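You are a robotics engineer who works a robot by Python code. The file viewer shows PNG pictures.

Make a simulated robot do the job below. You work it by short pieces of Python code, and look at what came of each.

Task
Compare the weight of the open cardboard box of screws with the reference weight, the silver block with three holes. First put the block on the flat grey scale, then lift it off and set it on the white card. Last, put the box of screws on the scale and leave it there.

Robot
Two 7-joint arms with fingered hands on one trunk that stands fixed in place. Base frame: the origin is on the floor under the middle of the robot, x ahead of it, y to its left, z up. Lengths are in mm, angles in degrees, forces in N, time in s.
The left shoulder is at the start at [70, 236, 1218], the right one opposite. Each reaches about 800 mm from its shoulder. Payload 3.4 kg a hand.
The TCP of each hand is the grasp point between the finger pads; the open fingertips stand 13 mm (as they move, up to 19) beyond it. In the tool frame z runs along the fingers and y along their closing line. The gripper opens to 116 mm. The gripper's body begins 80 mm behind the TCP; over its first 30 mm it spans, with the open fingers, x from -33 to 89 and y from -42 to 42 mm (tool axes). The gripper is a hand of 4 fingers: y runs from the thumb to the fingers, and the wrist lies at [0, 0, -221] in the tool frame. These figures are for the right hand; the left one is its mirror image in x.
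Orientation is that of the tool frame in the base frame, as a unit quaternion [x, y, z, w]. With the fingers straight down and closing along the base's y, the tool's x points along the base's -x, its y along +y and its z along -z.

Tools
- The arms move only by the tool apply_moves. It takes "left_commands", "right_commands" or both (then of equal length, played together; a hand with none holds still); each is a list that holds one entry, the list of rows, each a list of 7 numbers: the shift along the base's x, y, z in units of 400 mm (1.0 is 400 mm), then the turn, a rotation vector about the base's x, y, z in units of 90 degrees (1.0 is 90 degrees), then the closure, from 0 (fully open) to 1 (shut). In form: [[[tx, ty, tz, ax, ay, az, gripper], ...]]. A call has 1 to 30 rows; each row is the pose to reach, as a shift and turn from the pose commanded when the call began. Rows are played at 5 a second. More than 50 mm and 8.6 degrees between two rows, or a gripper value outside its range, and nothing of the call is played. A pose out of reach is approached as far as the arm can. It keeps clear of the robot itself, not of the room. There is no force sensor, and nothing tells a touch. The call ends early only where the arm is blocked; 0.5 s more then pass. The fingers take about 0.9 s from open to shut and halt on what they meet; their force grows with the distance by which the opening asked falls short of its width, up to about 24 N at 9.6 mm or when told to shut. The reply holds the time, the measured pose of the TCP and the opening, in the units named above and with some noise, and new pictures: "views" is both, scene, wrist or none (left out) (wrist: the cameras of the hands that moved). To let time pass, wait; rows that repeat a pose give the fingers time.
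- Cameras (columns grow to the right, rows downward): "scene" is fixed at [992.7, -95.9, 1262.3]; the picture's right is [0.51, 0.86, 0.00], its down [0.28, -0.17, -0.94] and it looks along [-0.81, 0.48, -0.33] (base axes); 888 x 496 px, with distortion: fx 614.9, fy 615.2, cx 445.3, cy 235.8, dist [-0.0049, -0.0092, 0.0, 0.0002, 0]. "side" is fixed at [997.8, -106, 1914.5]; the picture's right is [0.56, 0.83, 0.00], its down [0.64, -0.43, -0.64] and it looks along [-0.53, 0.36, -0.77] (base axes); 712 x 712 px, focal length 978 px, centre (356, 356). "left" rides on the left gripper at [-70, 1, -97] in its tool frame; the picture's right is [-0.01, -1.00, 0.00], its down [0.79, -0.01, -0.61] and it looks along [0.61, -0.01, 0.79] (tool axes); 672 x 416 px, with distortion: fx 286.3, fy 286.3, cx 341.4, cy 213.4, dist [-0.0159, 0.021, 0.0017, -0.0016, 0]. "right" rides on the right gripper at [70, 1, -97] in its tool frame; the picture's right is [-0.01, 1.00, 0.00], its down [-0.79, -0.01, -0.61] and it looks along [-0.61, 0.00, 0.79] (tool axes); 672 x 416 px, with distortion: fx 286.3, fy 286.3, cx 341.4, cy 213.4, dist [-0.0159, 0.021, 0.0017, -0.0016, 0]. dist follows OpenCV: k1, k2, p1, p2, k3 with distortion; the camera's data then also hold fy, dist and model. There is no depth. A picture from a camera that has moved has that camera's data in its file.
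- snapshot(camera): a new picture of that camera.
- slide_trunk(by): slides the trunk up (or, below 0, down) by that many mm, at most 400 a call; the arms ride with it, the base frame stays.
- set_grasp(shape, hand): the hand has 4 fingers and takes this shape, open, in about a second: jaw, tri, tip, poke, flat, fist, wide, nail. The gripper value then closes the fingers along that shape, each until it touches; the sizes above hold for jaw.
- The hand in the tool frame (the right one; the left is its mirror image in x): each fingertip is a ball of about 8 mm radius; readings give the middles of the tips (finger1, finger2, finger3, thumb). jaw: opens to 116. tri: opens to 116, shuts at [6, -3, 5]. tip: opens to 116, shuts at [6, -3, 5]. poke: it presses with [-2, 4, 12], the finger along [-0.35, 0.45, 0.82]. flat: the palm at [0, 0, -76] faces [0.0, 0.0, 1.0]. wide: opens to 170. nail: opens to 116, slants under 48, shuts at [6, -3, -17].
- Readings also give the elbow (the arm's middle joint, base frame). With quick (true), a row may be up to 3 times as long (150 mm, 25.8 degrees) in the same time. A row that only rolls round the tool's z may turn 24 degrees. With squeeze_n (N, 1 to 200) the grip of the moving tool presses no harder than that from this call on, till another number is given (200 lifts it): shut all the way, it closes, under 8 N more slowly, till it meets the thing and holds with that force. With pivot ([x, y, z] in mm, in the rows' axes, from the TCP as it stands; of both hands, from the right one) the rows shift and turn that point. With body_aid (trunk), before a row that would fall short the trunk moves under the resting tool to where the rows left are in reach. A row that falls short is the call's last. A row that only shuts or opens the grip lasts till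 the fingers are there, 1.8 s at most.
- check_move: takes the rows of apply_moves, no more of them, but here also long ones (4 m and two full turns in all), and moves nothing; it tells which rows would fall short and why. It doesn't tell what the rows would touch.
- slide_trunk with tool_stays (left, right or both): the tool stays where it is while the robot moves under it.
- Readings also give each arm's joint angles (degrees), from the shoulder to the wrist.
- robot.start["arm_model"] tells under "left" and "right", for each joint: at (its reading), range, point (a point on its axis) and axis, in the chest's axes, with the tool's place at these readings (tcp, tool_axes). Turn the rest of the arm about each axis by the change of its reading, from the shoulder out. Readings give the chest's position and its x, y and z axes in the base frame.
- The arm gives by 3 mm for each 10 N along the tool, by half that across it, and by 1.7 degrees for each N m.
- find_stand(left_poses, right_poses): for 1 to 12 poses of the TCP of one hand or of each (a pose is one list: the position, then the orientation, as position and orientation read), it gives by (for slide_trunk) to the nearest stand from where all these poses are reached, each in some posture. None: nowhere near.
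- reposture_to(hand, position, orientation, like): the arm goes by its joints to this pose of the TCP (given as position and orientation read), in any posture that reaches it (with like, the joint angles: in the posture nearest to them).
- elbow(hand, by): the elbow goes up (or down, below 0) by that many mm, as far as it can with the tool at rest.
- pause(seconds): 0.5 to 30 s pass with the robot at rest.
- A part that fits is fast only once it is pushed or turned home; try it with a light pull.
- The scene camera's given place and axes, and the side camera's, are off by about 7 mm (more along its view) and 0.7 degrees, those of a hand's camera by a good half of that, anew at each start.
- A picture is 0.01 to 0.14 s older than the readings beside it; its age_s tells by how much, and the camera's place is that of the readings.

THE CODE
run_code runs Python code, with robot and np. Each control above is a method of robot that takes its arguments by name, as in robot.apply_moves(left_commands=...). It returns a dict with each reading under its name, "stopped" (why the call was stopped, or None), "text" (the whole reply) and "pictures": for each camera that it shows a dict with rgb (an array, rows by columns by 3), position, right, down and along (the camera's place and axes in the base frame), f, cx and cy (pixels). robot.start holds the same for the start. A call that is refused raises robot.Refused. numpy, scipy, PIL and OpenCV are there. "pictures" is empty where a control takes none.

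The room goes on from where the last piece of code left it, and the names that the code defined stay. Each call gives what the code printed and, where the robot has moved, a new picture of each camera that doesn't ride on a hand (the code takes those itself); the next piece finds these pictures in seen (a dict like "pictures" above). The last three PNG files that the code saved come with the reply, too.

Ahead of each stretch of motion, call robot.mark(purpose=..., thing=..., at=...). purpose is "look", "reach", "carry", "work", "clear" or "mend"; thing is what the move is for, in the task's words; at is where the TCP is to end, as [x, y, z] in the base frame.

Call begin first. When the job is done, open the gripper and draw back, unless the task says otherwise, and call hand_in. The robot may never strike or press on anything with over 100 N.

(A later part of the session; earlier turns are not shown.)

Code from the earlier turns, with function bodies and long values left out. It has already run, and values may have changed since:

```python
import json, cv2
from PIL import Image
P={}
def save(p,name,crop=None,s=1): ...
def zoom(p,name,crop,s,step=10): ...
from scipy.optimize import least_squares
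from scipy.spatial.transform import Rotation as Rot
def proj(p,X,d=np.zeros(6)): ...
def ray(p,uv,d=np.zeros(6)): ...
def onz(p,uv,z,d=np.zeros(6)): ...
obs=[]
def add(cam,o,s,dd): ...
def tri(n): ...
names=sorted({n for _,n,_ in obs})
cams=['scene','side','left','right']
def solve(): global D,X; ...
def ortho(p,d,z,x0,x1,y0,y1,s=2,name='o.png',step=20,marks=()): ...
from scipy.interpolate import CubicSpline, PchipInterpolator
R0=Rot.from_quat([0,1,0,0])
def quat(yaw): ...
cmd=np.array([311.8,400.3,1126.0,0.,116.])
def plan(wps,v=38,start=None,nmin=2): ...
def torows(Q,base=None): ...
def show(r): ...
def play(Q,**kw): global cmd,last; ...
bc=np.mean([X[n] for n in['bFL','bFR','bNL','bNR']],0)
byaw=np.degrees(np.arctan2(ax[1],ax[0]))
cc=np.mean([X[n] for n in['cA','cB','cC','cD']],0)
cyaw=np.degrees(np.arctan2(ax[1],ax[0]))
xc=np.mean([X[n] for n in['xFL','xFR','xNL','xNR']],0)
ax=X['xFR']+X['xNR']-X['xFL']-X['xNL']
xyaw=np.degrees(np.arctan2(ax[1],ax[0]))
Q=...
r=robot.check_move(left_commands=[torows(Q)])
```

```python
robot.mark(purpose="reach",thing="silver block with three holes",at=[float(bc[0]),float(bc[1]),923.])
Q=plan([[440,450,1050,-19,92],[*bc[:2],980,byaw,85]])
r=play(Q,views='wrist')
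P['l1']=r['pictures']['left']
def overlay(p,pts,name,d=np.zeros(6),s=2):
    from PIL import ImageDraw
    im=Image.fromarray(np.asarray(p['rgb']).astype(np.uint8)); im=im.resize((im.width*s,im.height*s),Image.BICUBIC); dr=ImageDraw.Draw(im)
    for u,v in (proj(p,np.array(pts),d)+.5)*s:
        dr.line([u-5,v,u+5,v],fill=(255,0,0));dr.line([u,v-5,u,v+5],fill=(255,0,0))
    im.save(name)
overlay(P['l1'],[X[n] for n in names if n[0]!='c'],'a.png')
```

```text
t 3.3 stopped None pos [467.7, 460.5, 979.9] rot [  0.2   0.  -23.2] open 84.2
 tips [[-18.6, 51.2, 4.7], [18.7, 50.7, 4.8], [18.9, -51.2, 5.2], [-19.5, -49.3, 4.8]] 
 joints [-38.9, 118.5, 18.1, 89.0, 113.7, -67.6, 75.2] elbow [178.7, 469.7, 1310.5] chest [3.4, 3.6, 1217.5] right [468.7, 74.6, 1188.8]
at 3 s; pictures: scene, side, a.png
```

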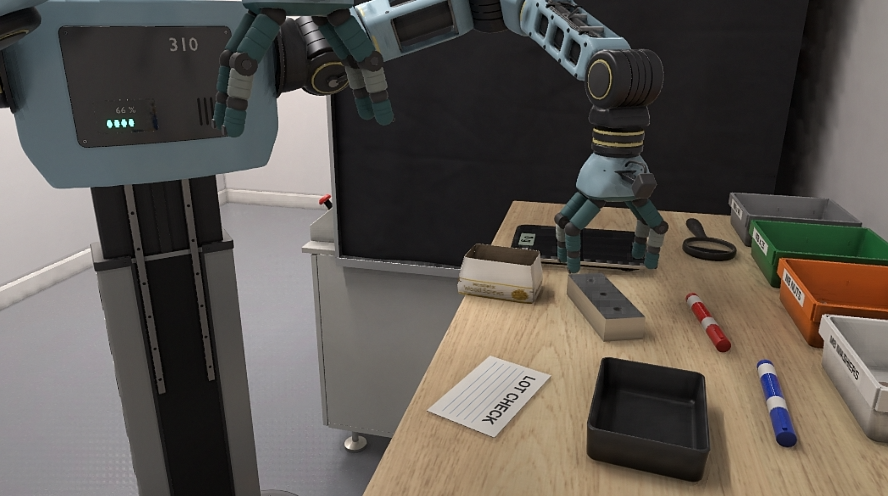

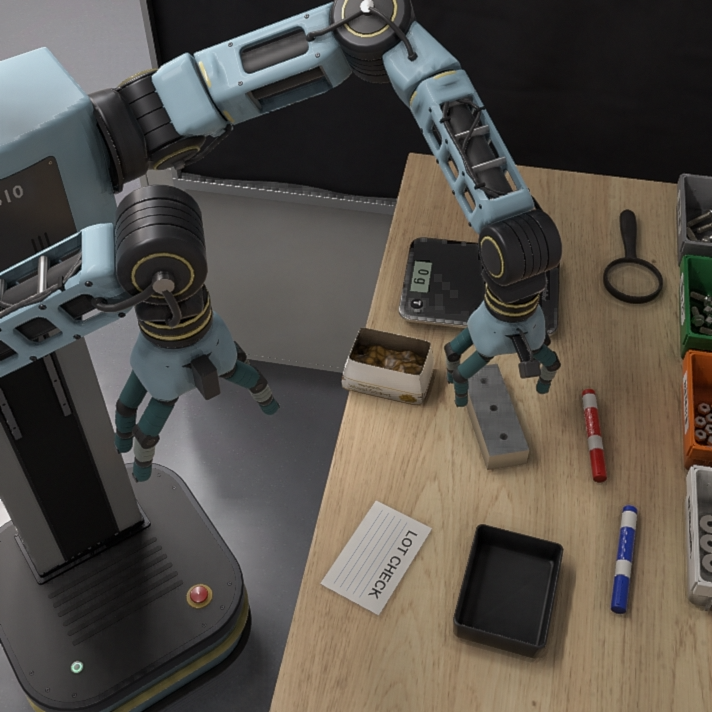

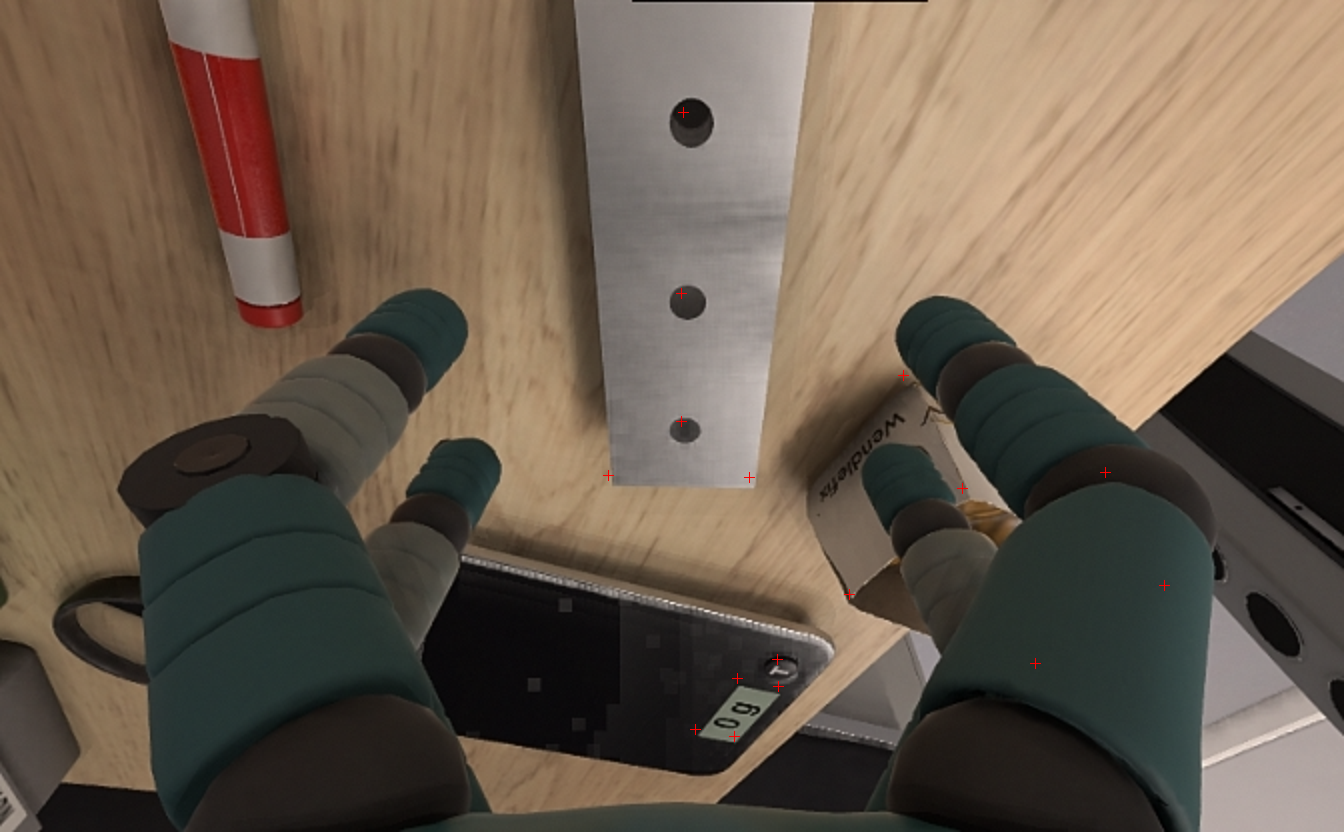

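```python
add('l1',(0,0),2,dict(h3=(691.5,122.5),h2=(687.5,302.5),h1=(684.5,430),bFR=(612,486),bFL=(755,488),T=(781,668),dTR=(736,687),dBR=(780,694),dBL=(737,742),dTL=(698,737),xFR=(851,599)))
cams=['scene','side','left','right']
def Rc(p): return np.array([p['right'],p['down'],p['along']],float)
def dcam(D,c):
    if c in D: return D[c]
    M=Rc(P[c]).T@Rc(P['left']); d=D['left']
    return np.r_[M@d[:3],M@d[3:]]
def solve():
    global D,X
    extra=sorted({c for c,_,_ in obs}-set(cams))
    x0=np.r_[np.zeros(6*len(cams)),np.concatenate([tri(n) for n in names]),np.zeros(6*len(extra))]
    def un(x):
        D={c:x[6*i:6*i+6] for i,c in enumerate(cams)}
        E=x[6*len(cams)+3*len(names):]
        for i,c in enumerate(extra): D[c]=dcam(D,c)+E[6*i:6*i+6]
        return D,{n:x[6*len(cams)+3*i:][:3] for i,n in enumerate(names)},E
    def f(x):
        D,X,E=un(x);r=[]
        for c,n,uv in obs: r+=list((proj(P[c],X[n],D[c])[0]-uv)/0.6)
        for c in cams:
            k=1 if c in('scene','side') else .55
            r+=list(D[c][:3]/(5*k))+list(D[c][3:]/(.45*k))
        r+=list((E.reshape(-1,6)/np.array([.5,.5,.5,.12,.12,.12])).ravel())
        for g in (['cA','cB','cC','cD','bNLb','bNRb','xNRb','xNLb'],['bFL','bFR','bNL','bNR','h1','h2','h3'],['dBL','dBR','dTL','dTR','T']):
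            z=np.array([X[n][2] for n in g]); r+=list((z-z.mean())/.7)
        return np.array(r)
    s=least_squares(f,x0,loss='soft_l1');D,X,_=un(s.x);print('cost',s.cost)
solve()
for n in names: print(n,X[n])
for c in D: print(c,np.round(D[c],2).tolist())
```

```text
cost 19.478079267311532
T [259.5 494.4 918.7]
bFL [394.9 465.1 930.5]
bFR [414.5 511.  930.2]
bNL [522.  410.8 929.9]
bNLb [523.  410.9 900.7]
bNR [542.4 455.9 930.3]
bNRb [541.5 457.6 900.7]
cA [482.8 270.6 901.3]
cB [551.3 303.8 901. ]
cC [606.2 188.4 900.9]
cD [537.7 155.6 900.8]
dBL [188.9 542.9 918.3]
dBR [233.2 502.3 918. ]
dTL [205.7 561.2 918.7]
dTR [249.6 520.8 918.2]
h1 [427.3 478.1 930.3]
h2 [468.3 460.4 930.3]
h3 [509.5 442.5 930.3]
xFL [279.1 386.7 954.4]
xFR [354.6 445.7 955.6]
xNL [314.2 343.5 954. ]
xNLb [314.8 332.7 900.7]
xNR [388.3 402.5 954.3]
xNRb [395.4 402.8 900.8]
scene [-2.51, -3.99, 0.54, 0.53, 0.06, -0.28]
side [-2.56, 3.93, -0.41, 0.2, 0.47, 0.11]
left [0.66, 0.86, -1.03, -0.03, -0.03, 0.12]
right [-1.65, 0.58, 0.94, 0.07, 0.07, 0.02]
l1 [1.1, 0.7, -1.08, -0.04, -0.07, 0.1]
at 3 s; pictures: none, as the robot has not moved
```

```python
robot.mark(purpose="reach",thing="silver block with three holes",at=[468.4,460.6,921.])
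Q=plan([[470,461,921,byaw,78]],v=30)
Q=np.vstack([Q,[470,461,921,byaw,0]])
r=play(Q,views='wrist')
save(r['pictures']['left'],'a.png',s=2)
```

```text
t 6.6 stopped None pos [467.7, 459.6, 921.7] rot [  0.2   0.  -23.2] open 29.4
 tips [[-18.9, 41.6, 5.1], [19.0, 13.2, 4.7], [18.7, -15.2, 5.1], [-18.4, -23.4, 4.2]] 
 joints [-49.5, 119.8, 19.4, 87.2, 113.6, -58.8, 75.2] elbow [196.0, 467.3, 1289.3] chest [3.5, 3.5, 1217.5] right [468.7, 74.5, 1188.8]
at 7 s; pictures: scene, side, a.png
```

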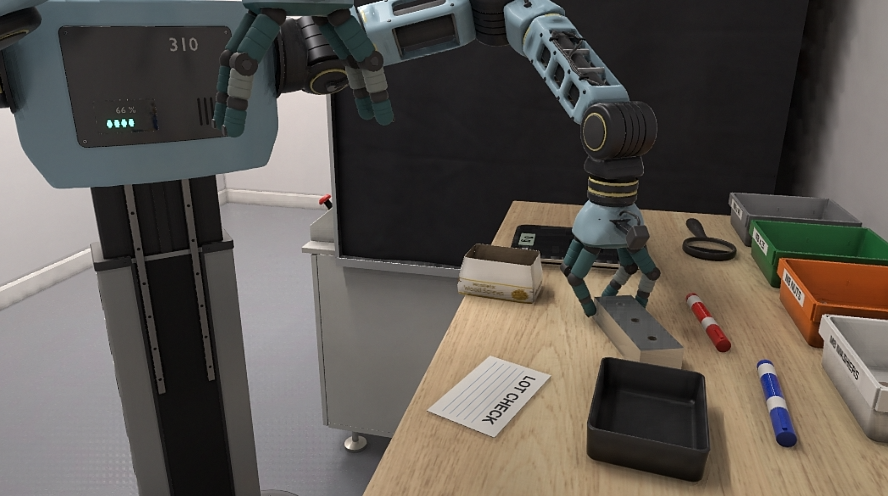

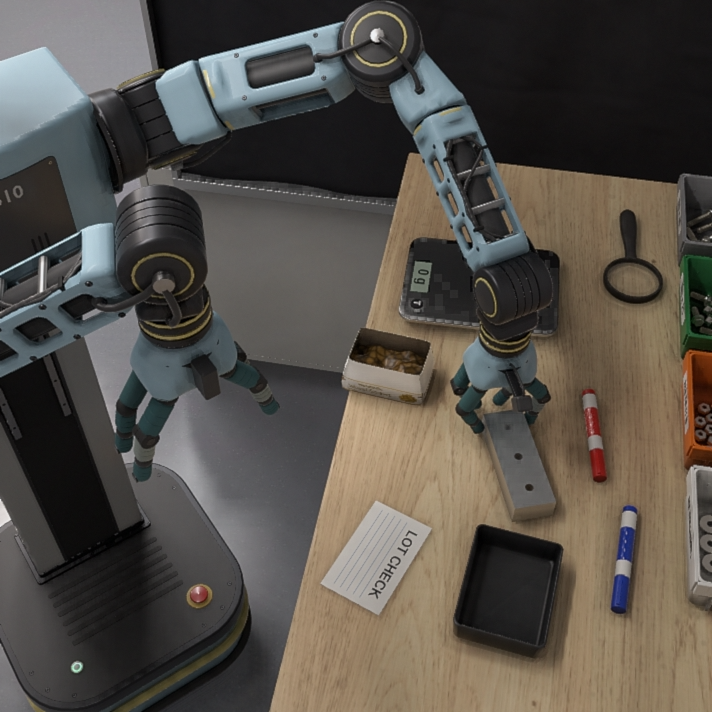

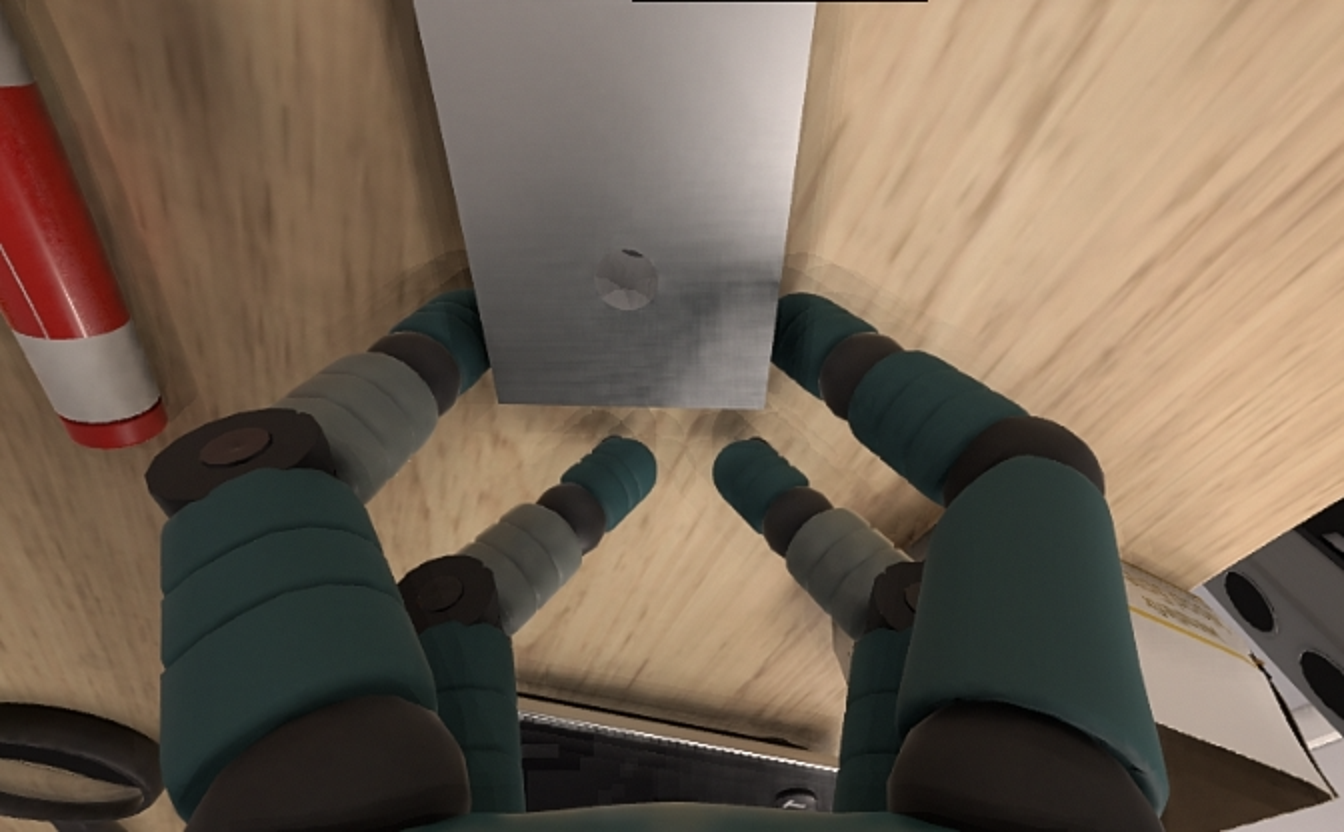

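```python
print(last['text'])
for c,k in [('scene','sc2'),('side','si2'),('left','l2')]:
    r=robot.snapshot(camera=c); P[k]=r['pictures'][c]
print(r['text'])
zoom(P['si2'],'a.png',(440,360,600,560),5)
zoom(P['sc2'],'b.png',(550,240,720,390),6)
save(P['l2'],'c.png',s=2)
```

```text
clock: 6.6
left_position: [467.7, 459.6, 921.7]
left_orientation: [0.201, 0.98, 0.002, 0.0]
left_opening: 29.4
left_shape: jaw
left_fingertips: [[-18.9, 41.6, 5.1], [19.0, 13.2, 4.7], [18.7, -15.2, 5.1], [-18.4, -23.4, 4.2]]
left_joint angles: [-49.5, 119.8, 19.4, 87.2, 113.6, -58.8, 75.2]
left_elbow: [196.0, 467.3, 1289.3]
right_position: [468.7, 74.5, 1188.8]
right_orientation: [-0.001, 1.0, -0.001, 0.0]
right_opening: 115.8
right_shape: jaw
right_fingertips: [[18.4, 66.2, 4.3], [-18.7, 66.1, 5.1], [-20.1, -66.7, 5.1], [19.2, -66.0, 4.8]]
right_joint angles: [101.5, -9.2, -65.0, 55.2, 86.2, -115.4, -24.0]
right_elbow: [330.7, -168.7, 1282.7]
left joints allow a turn about the tool's z of: [250.0, -120.0]
trunk travel left (down, up): [-725.0, 215.0]
chest position: [3.5, 3.5, 1217.5]
chest axes: [[1.0, 0.0, -0.0029], [0.0, 1.0, -0.0019], [0.0029, 0.0019, 1.0]]
taken
at 7 s; pictures: a.png, b.png, c.png
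```

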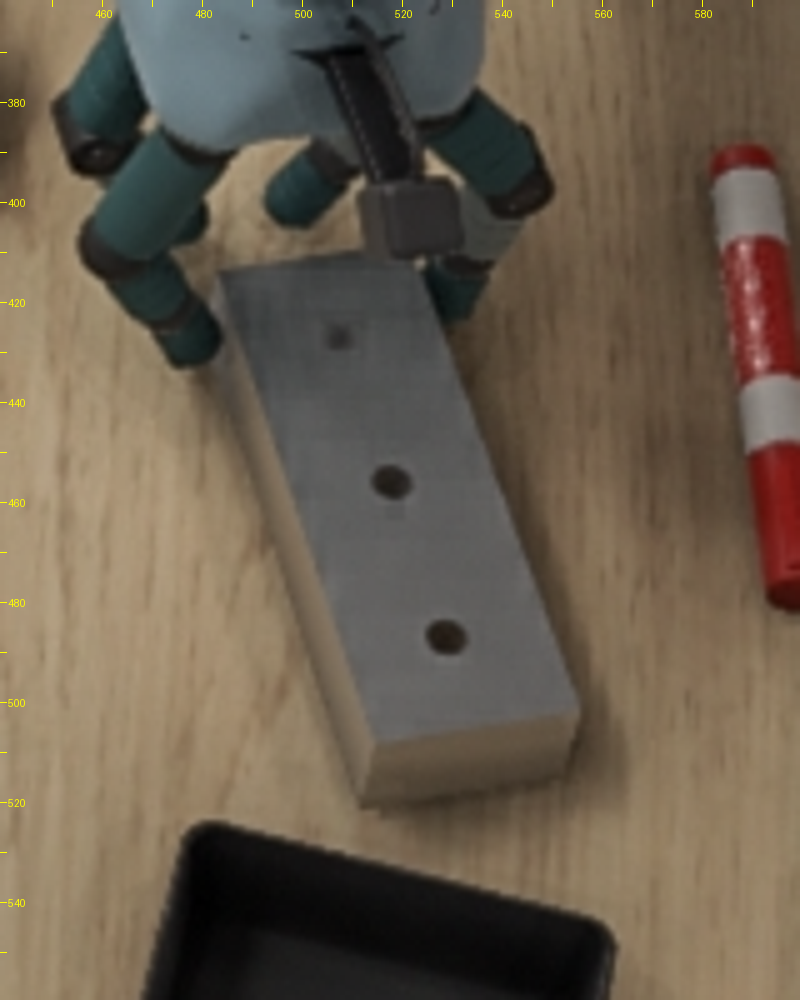

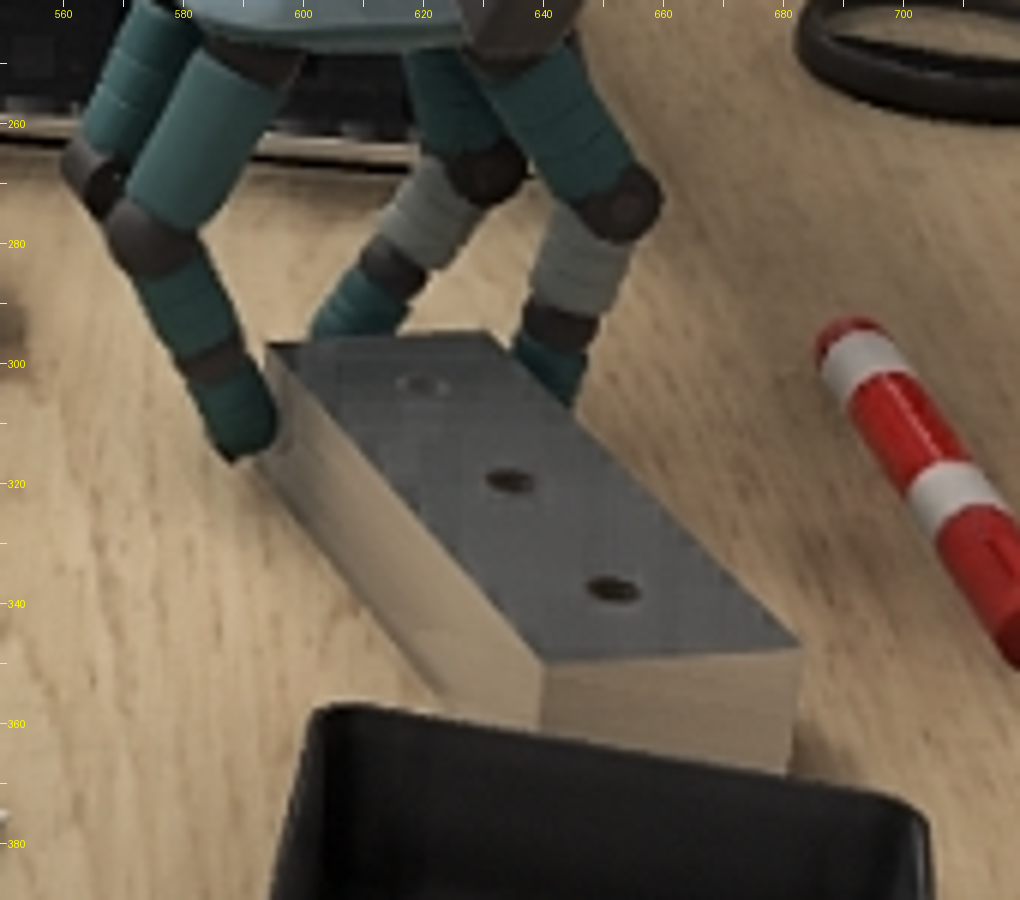

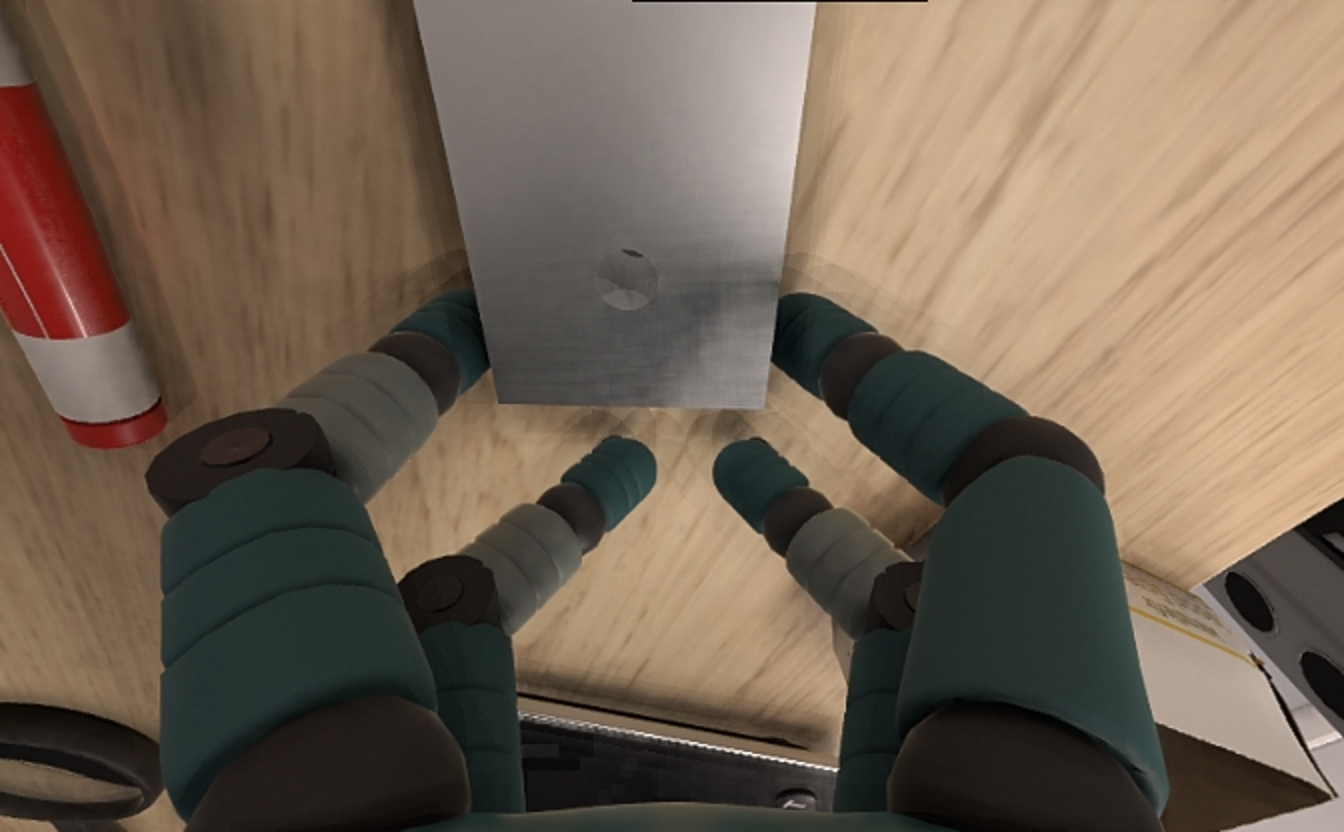

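```python
def tri2(L):
    A=np.zeros((3,3));b=np.zeros(3)
    for p,d,uv in L:
        o,v=ray(p,uv,d);M=np.eye(3)-np.outer(v,v);A+=M;b+=M@o
    return np.linalg.solve(A,b)
def px(o,s,xy): return (o[0]+xy[0]/s-.5,o[1]+xy[1]/s-.5)
si=dict(h1=(339,337),h2=(391,482),h3=(446,637),FL=(218,271),NL=(375,741),NR=(580,706))
sc=dict(h1=(422,385),h2=(510,481),h3=(613,589),FL=(266,343),NL=(543,662),NR=(802,645))
for n in si:
    print(n,tri2([(P['si2'],D['side'],px((440,360),5,si[n])),(P['sc2'],D['scene'],px((550,240),6,sc[n]))]),onz(P['si2'],px((440,360),5,si[n]),930.3,D['side']))
for n,xy in dict(h1=(627,280),FR=(498,403),FL=(764,409),e1=(415,2),e2=(816,2)).items():
    print(n,onz(P['l2'],px((0,0),2,xy),930.3,dcam(D,'l2')))
# tray corners
for a,b in [((200,825),(325,708)),((610,928),(920,800))]:
    print('tray',tri2([(P['si2'],D['side'],px((440,360),5,a)),(P['sc2'],D['scene'],px((550,240),6,b))]))
```

```text
h1 [502.4 455.8 930.7] [502.1 455.9 930.3]
h2 [542.8 438.3 930.4] [542.8 438.4 930.3]
h3 [584.4 420.3 930.7] [584.2 420.4 930.3]
FL [468.8 444.2 929.7] [469.2 443.9 930.3]
NL [596.9 387.9 930.6] [596.8 388.  930.3]
NR [616.4 433.9 930.3] [616.4 434.  930.3]
h1 [501.5 456.7 930.3]
FR [489.  489.5 930.3]
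FL [468.8 444.1 930.3]
e1 [543.9 464.9 930.3]
e2 [525.1 419.3 930.3]
tray [592.5 338.4 933.5]
tray [667.2 397.6 936.4]
at 7 s; pictures: none, as the robot has not moved
```

```python
robot.mark(purpose="mend",thing="silver block with three holes",at=[542.8,438.3,921.])
Q=np.vstack([[470,461,921,byaw,88],plan([[506,454,929,-23.4,88],[544.8,439.4,921,-23.5,80]],v=30,start=np.array([470,461,921,byaw,88]))])
r=play(Q,views='wrist')
P['l3']=r['pictures']['left']
overlay(P['l3'],[[502.1,455.9,930.3],[542.8,438.3,930.3],[584.2,420.4,930.3],[489,489.5,930.3],[468.8,444.1,930.3]],'a.png',dcam(D,'l3'))
```

```text
t 9.2 stopped None pos [544.1, 436.0, 922.5] rot [ -0.1   0.  -23.7] open 80.7
 tips [[-18.9, 48.6, 5.2], [18.9, 47.2, 5.2], [19.3, -47.6, 5.1], [-18.7, -47.2, 5.6]] 
 joints [-66.0, 134.9, 29.0, 66.1, 127.4, -60.7, 68.0] elbow [265.9, 419.3, 1277.1] chest [3.8, 3.4, 1217.8] right [468.7, 74.6, 1188.9]
at 9 s; pictures: scene, side, a.png
```

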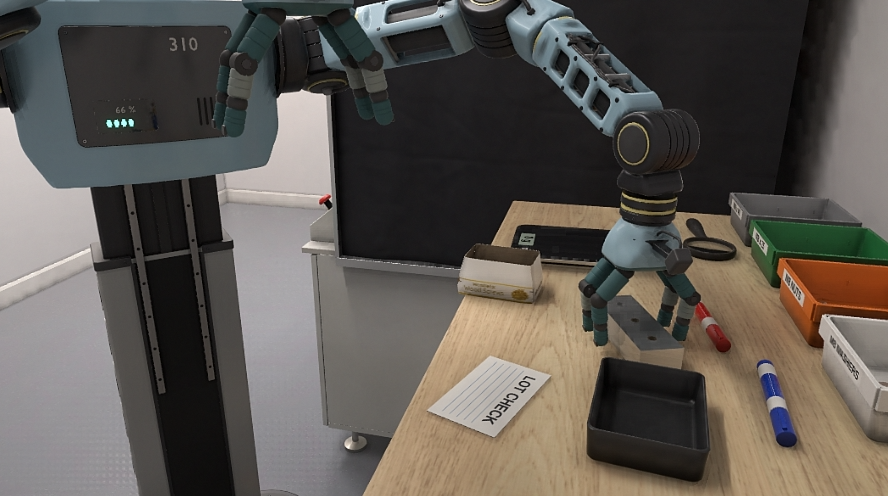

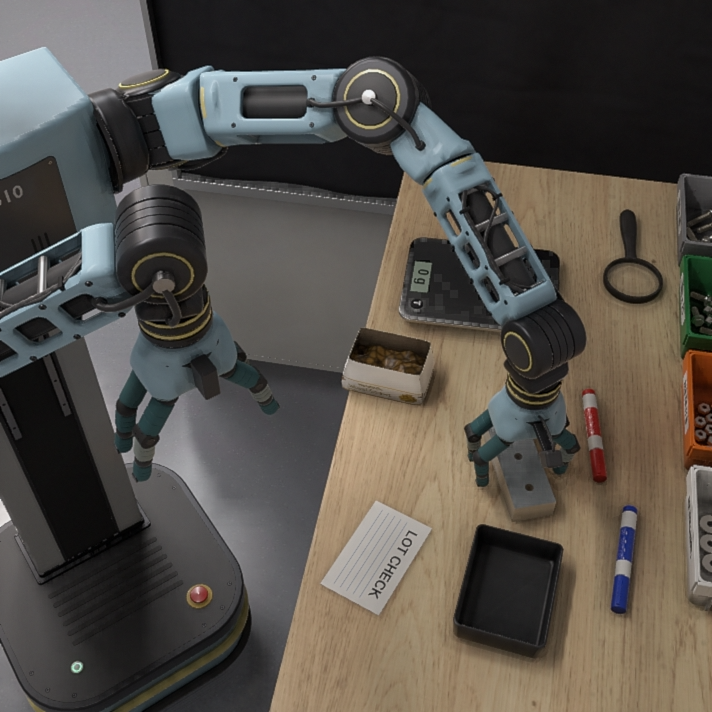

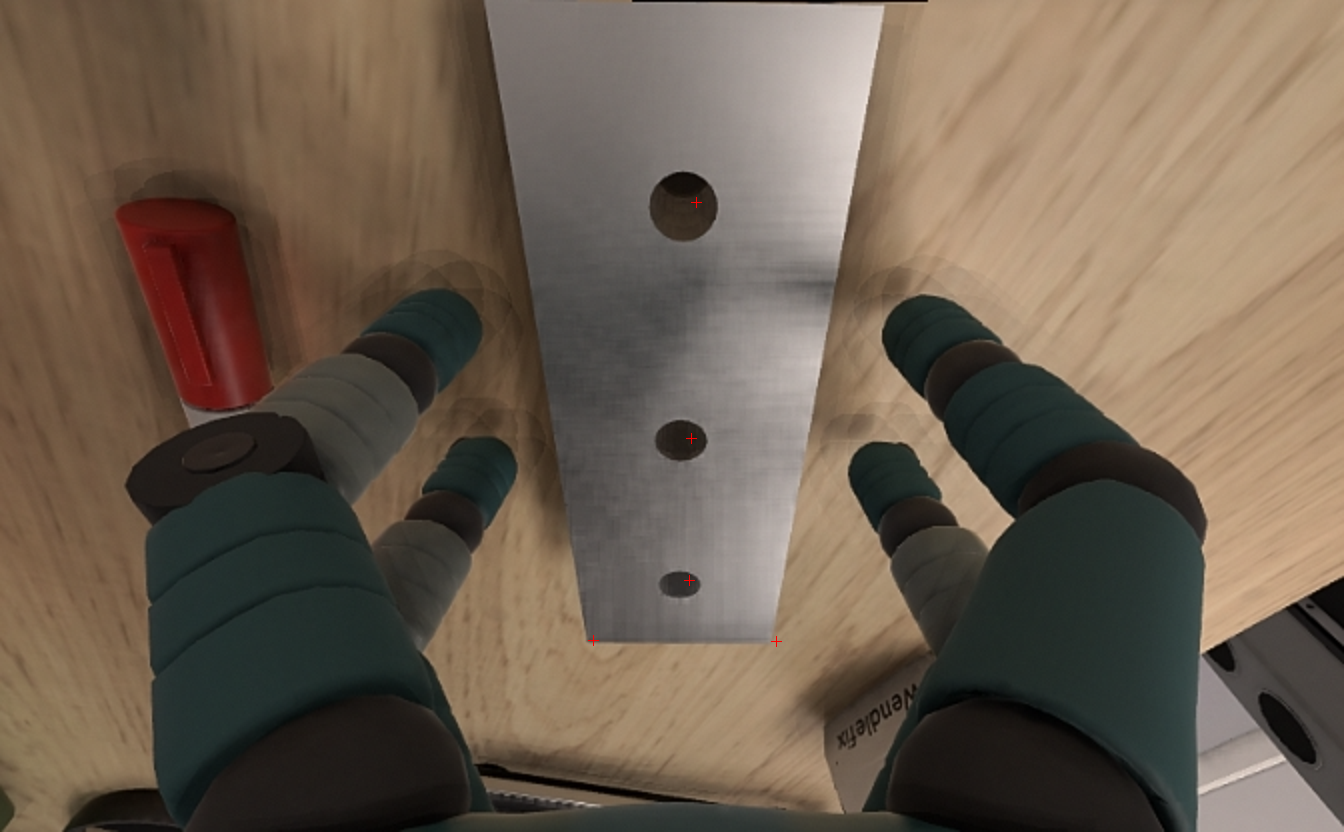

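```python
robot.mark(purpose="mend",thing="silver block with three holes",at=[544.,437.,922.])
g=cmd.copy()
r=play([[*g[:4],56],[*g[:4],38]],views='wrist',squeeze_n=18)
save(r['pictures']['left'],'a.png',s=2)
```

```text
t 12.3 stopped None pos [543.3, 437.7, 922.1] rot [  0.    0.  -23.7] open 44.6
 tips [[-19.2, 29.4, 5.5], [19.2, 29.9, 4.9], [18.8, -30.1, 5.0], [-18.7, -29.3, 4.4]] 
 joints [-65.8, 134.7, 28.8, 66.3, 127.2, -60.6, 68.0] elbow [262.8, 421.9, 1279.7] chest [4.3, 2.7, 1218.0] right [469.1, 75.3, 1188.5]
at 12 s; pictures: scene, side, a.png
```

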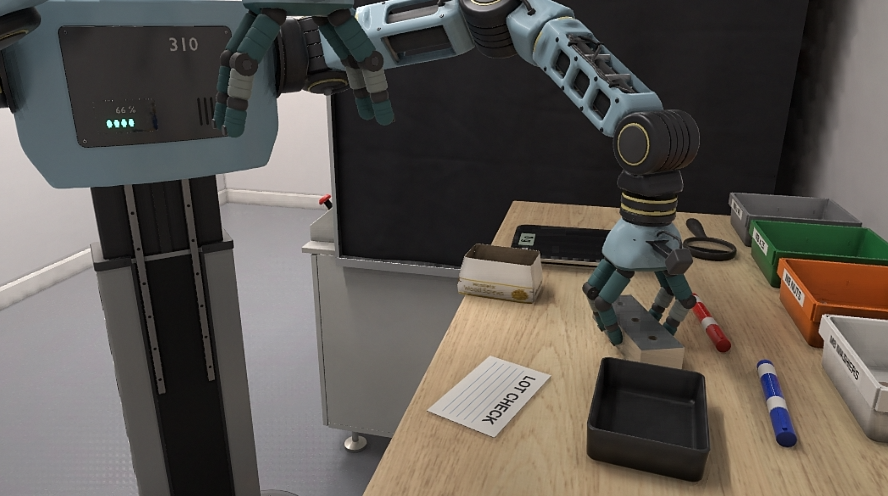

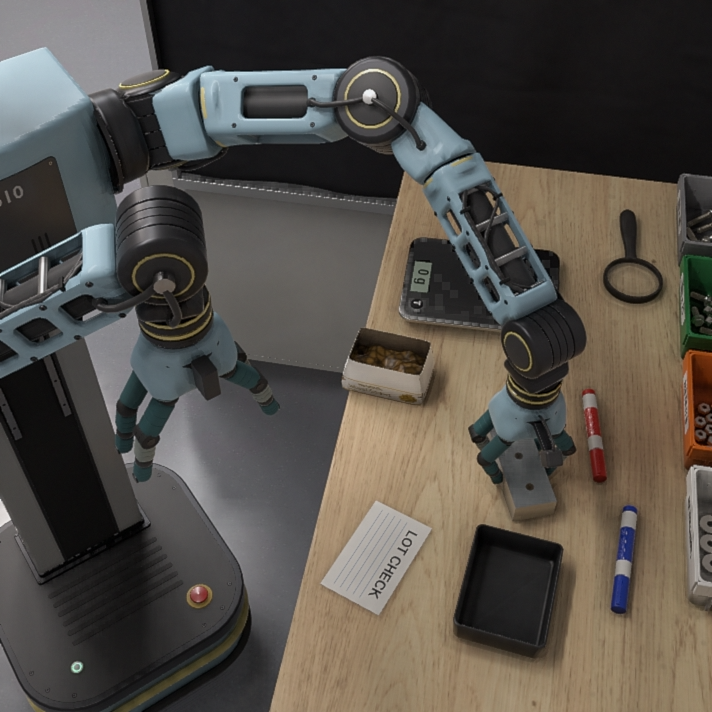

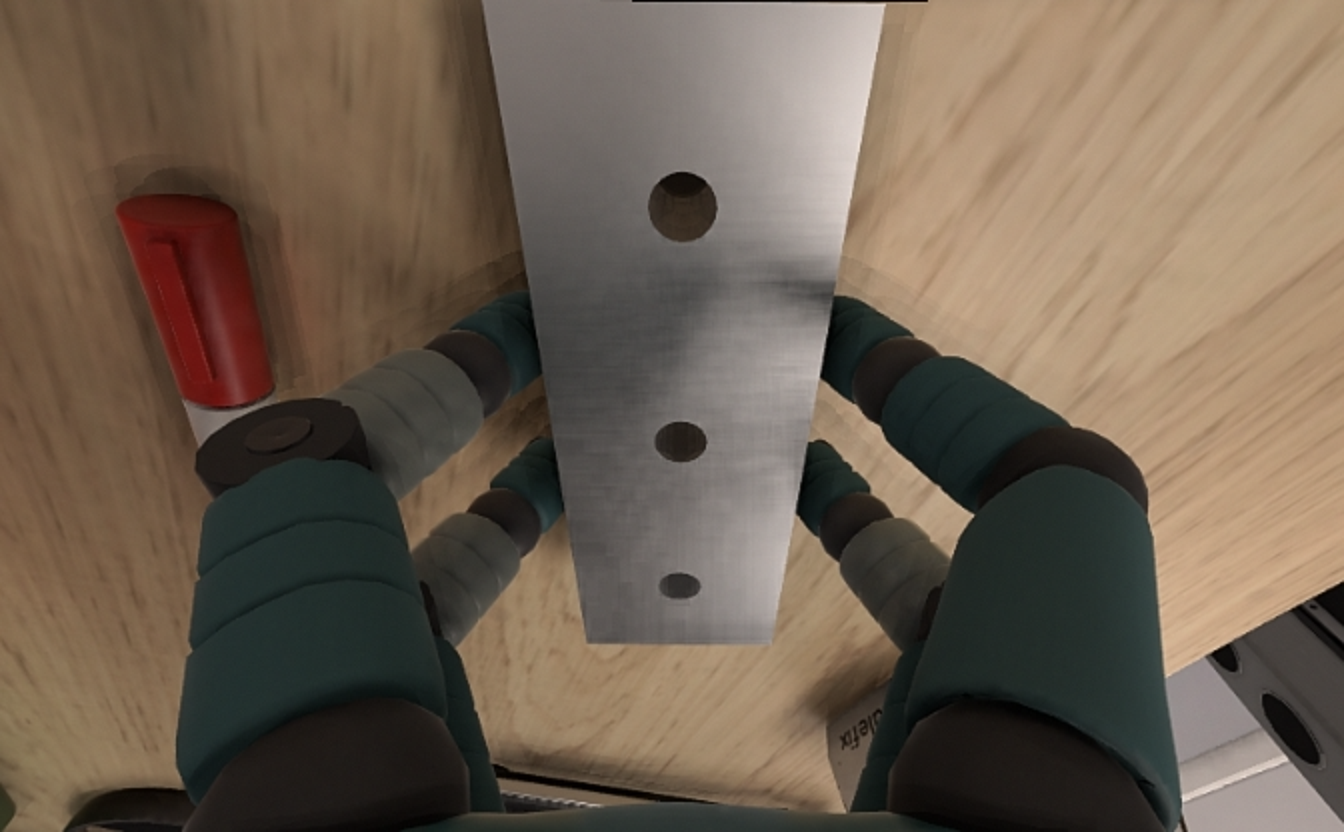

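```python
robot.mark(purpose="carry",thing="silver block onto the scale",at=[289.,604.,939.])
Q=plan([[541,441,950,-23.5,38],[490,474,985,-27,38],[340,572,985,-39,38],[290.5,604.5,958,-43,38]],v=40)
print(len(Q)); print(robot.check_move(left_commands=[torows(Q)])['text'])
r=play(Q,views='wrist')
P['l4']=r['pictures']['left']
save(P['l4'],'a.png',s=2)
```

```text
14
every row is in reach
left fingertips at the last pose, as now bent (base frame): [[324.0, 612.0, 954.0], [296.0, 638.0, 954.0], [255.0, 594.0, 954.0], [283.0, 568.0, 955.0]]
t 16.0 stopped None pos [288.9, 605.0, 958.6] rot [ -0.2   0.2 -42.7] open 44.7
 tips [[-19.2, 29.4, 5.5], [19.2, 29.9, 4.9], [18.8, -30.1, 5.0], [-18.8, -29.3, 4.1]] 
 joints [22.4, 118.3, -56.1, 96.9, 116.0, -59.3, 28.1] elbow [43.0, 489.2, 1326.8] chest [2.5, 3.8, 1218.5] right [469.0, 75.6, 1188.5]
at 16 s; pictures: scene, side, a.png
```

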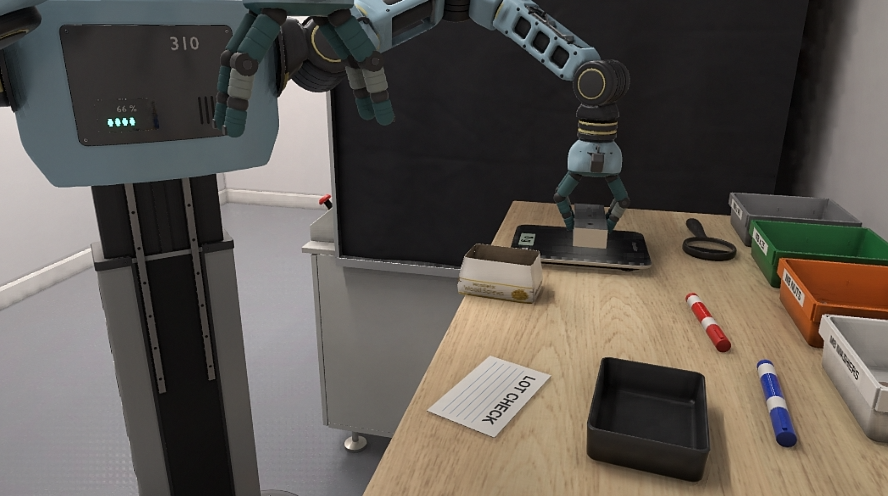

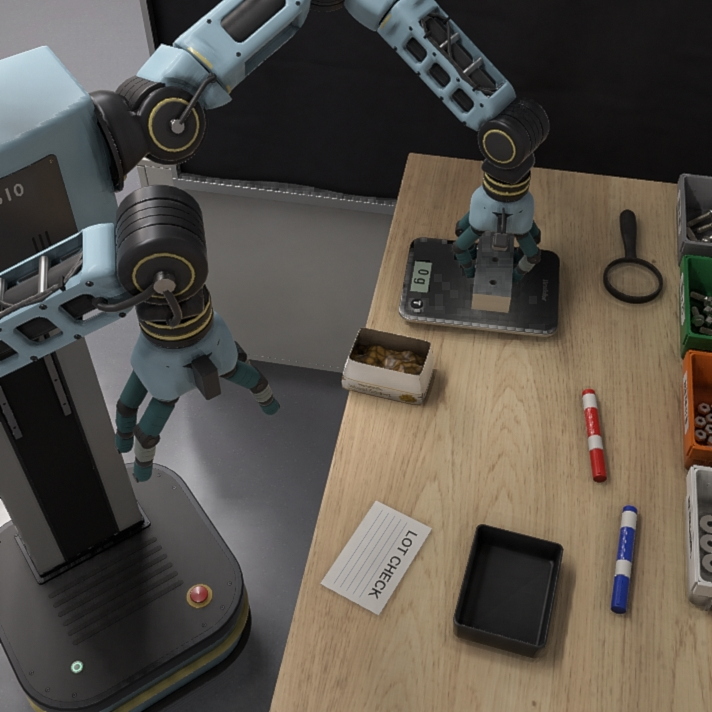

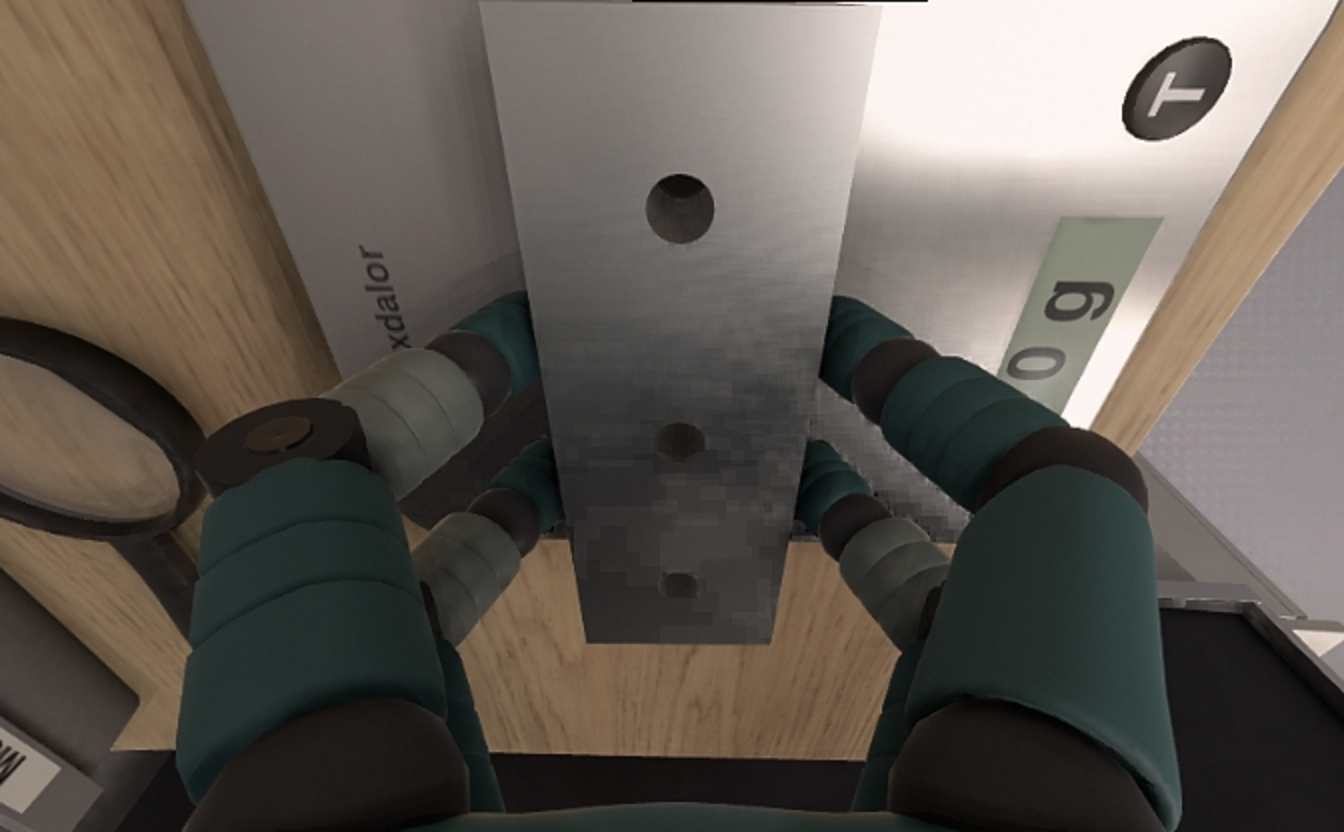

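```python
add('l4',(0,0),2,dict(dTR=(1060,217),dBR=(1164,219)))
solve()
print({n:X[n] for n in['dTR','dBR','dTL','dBL','T','cA','cC','h2']})
ztop=np.mean([X[n][2] for n in['dTR','dBR','dTL','dBL']]); ztab=np.mean([X[n][2] for n in['cA','cB','cC','cD']])
zs=921+(ztop-ztab)-0.5; print(ztop,ztab,zs)
assert 935<zs<941
robot.mark(purpose="carry",thing="silver block onto the scale",at=[289.,604.,float(zs)])
r=play([[290.5,604.5,z,-43,38] for z in (951,944,zs+2,zs)],views='wrist')
save(r['pictures']['left'],'a.png',s=2)
```

```text
cost 19.838855542422902
{'dTR': array([250.2, 521.1, 918. ]), 'dBR': array([233. , 503.1, 917.5]), 'dTL': array([205.9, 561.9, 918.4]), 'dBL': array([189. , 543.6, 918. ]), 'T': array([259.7, 495. , 918.4]), 'cA': array([483.1, 270.9, 901. ]), 'cC': array([606.5, 188.6, 900.7]), 'h2': array([468.7, 460.8, 930.1])}
917.9756328141659 900.7773375008003 937.6982953133656
t 17.2 stopped None pos [289.4, 602.6, 939.2] rot [ -0.1   0.1 -42.7] open 44.7
 tips [[-19.2, 29.4, 5.5], [19.2, 29.9, 4.9], [18.8, -30.1, 5.0], [-18.8, -29.3, 4.1]] 
 joints [21.4, 116.2, -56.8, 96.5, 114.5, -57.1, 29.0] elbow [46.6, 491.6, 1319.5] chest [2.3, 3.4, 1218.6] right [468.8, 75.2, 1188.6]
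at 17 s; pictures: scene, side, a.png
```

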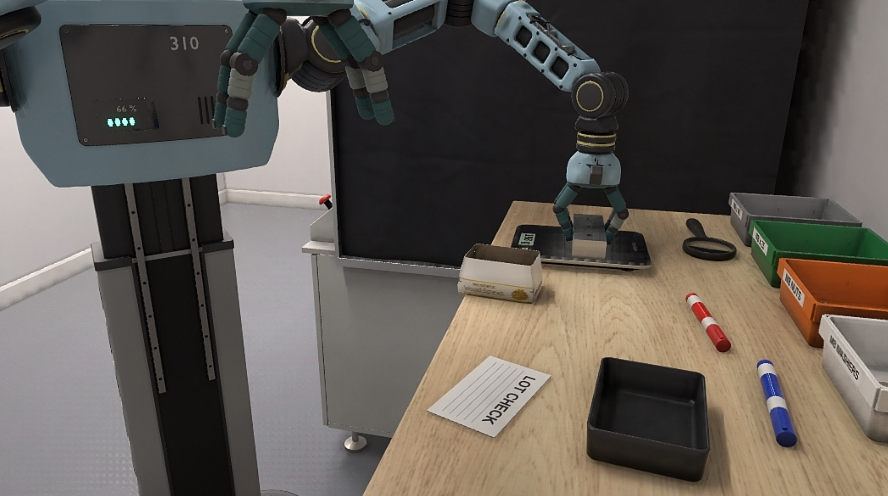

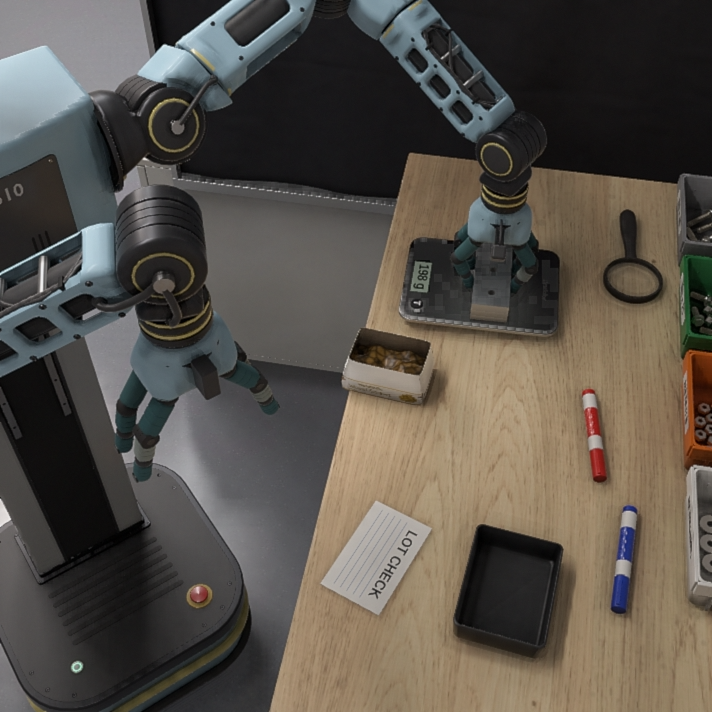

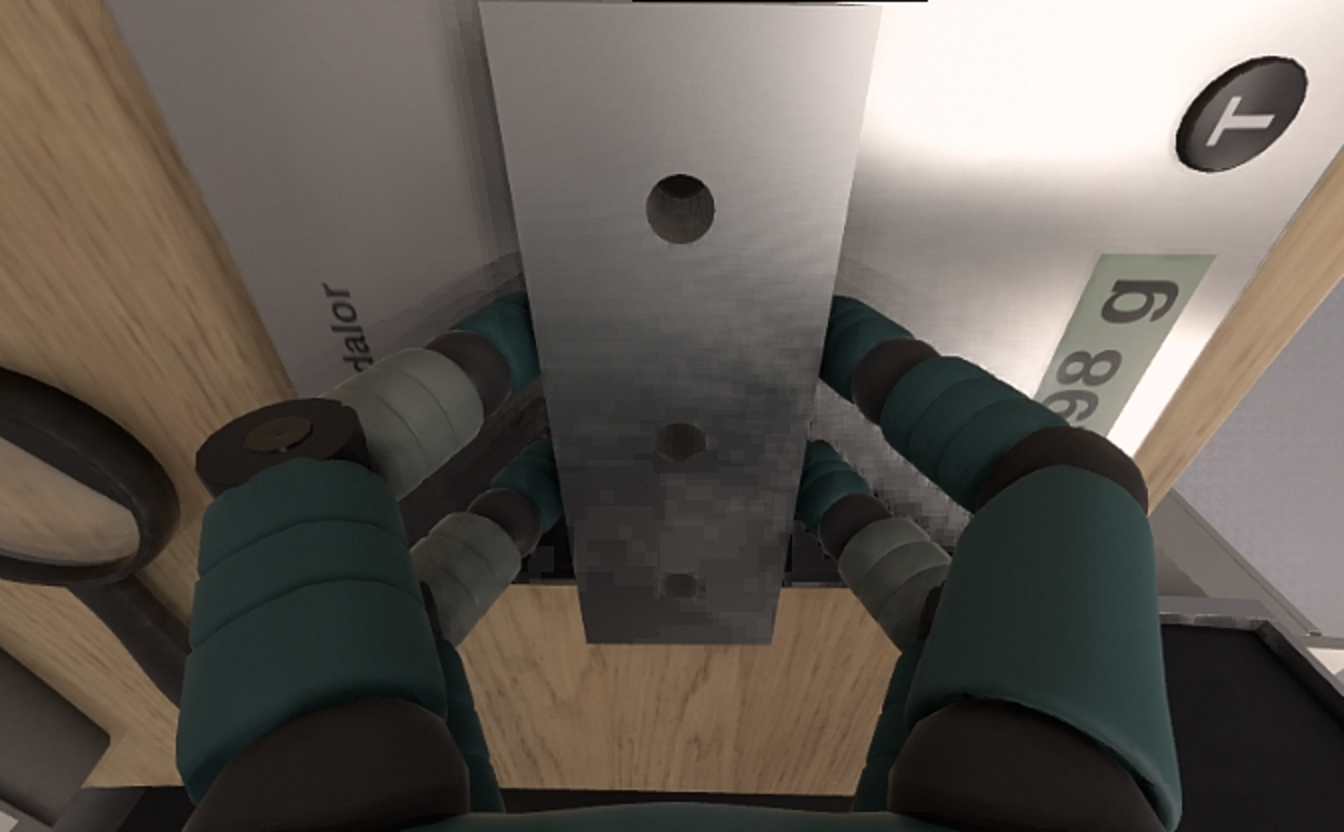

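```python
robot.mark(purpose="clear",thing="silver block on the scale",at=[289.,603.,939.])
g=cmd.copy()
r=play([[*g[:4],100]])
p1=robot.snapshot(camera='side')['pictures']['side']
r=robot.pause(seconds=2); show(r)
p2=robot.snapshot(camera='side')['pictures']['side']
P['l5']=robot.snapshot(camera='left')['pictures']['left']
im=np.hstack([np.rot90(np.asarray(p['rgb'])[225:345,390:570]) for p in(p1,p2)])
save({'rgb':im},'b.png',s=5)
save(P['l5'],'a.png',s=2)
```

```text
t 18.4 stopped None pos [289.4, 602.4, 939.8] rot [ -0.2   0.4 -42.7] open 100.4
 tips [[-19.0, 58.0, 5.3], [19.0, 57.9, 4.4], [18.9, -57.8, 6.1], [-18.7, -58.3, 5.4]] 
 joints [21.5, 116.2, -57.0, 96.4, 114.6, -57.2, 28.8] elbow [46.6, 491.6, 1319.5] chest [2.3, 2.9, 1219.5] right [468.7, 75.1, 1188.5]
t 20.4 stopped None pos [289.4, 602.5, 939.8] rot [ -0.2   0.2 -42.7] open 100.5
 tips [[-19.0, 58.0, 5.3], [19.0, 59.0, 5.2], [18.9, -57.8, 6.1], [-18.7, -58.3, 5.4]] 
 joints [21.5, 116.2, -57.0, 96.4, 114.6, -57.2, 28.8] elbow [46.6, 491.6, 1319.5] chest [2.3, 3.0, 1219.5] right [468.7, 75.1, 1188.6]
at 20 s; pictures: scene, side, b.png, a.png
```

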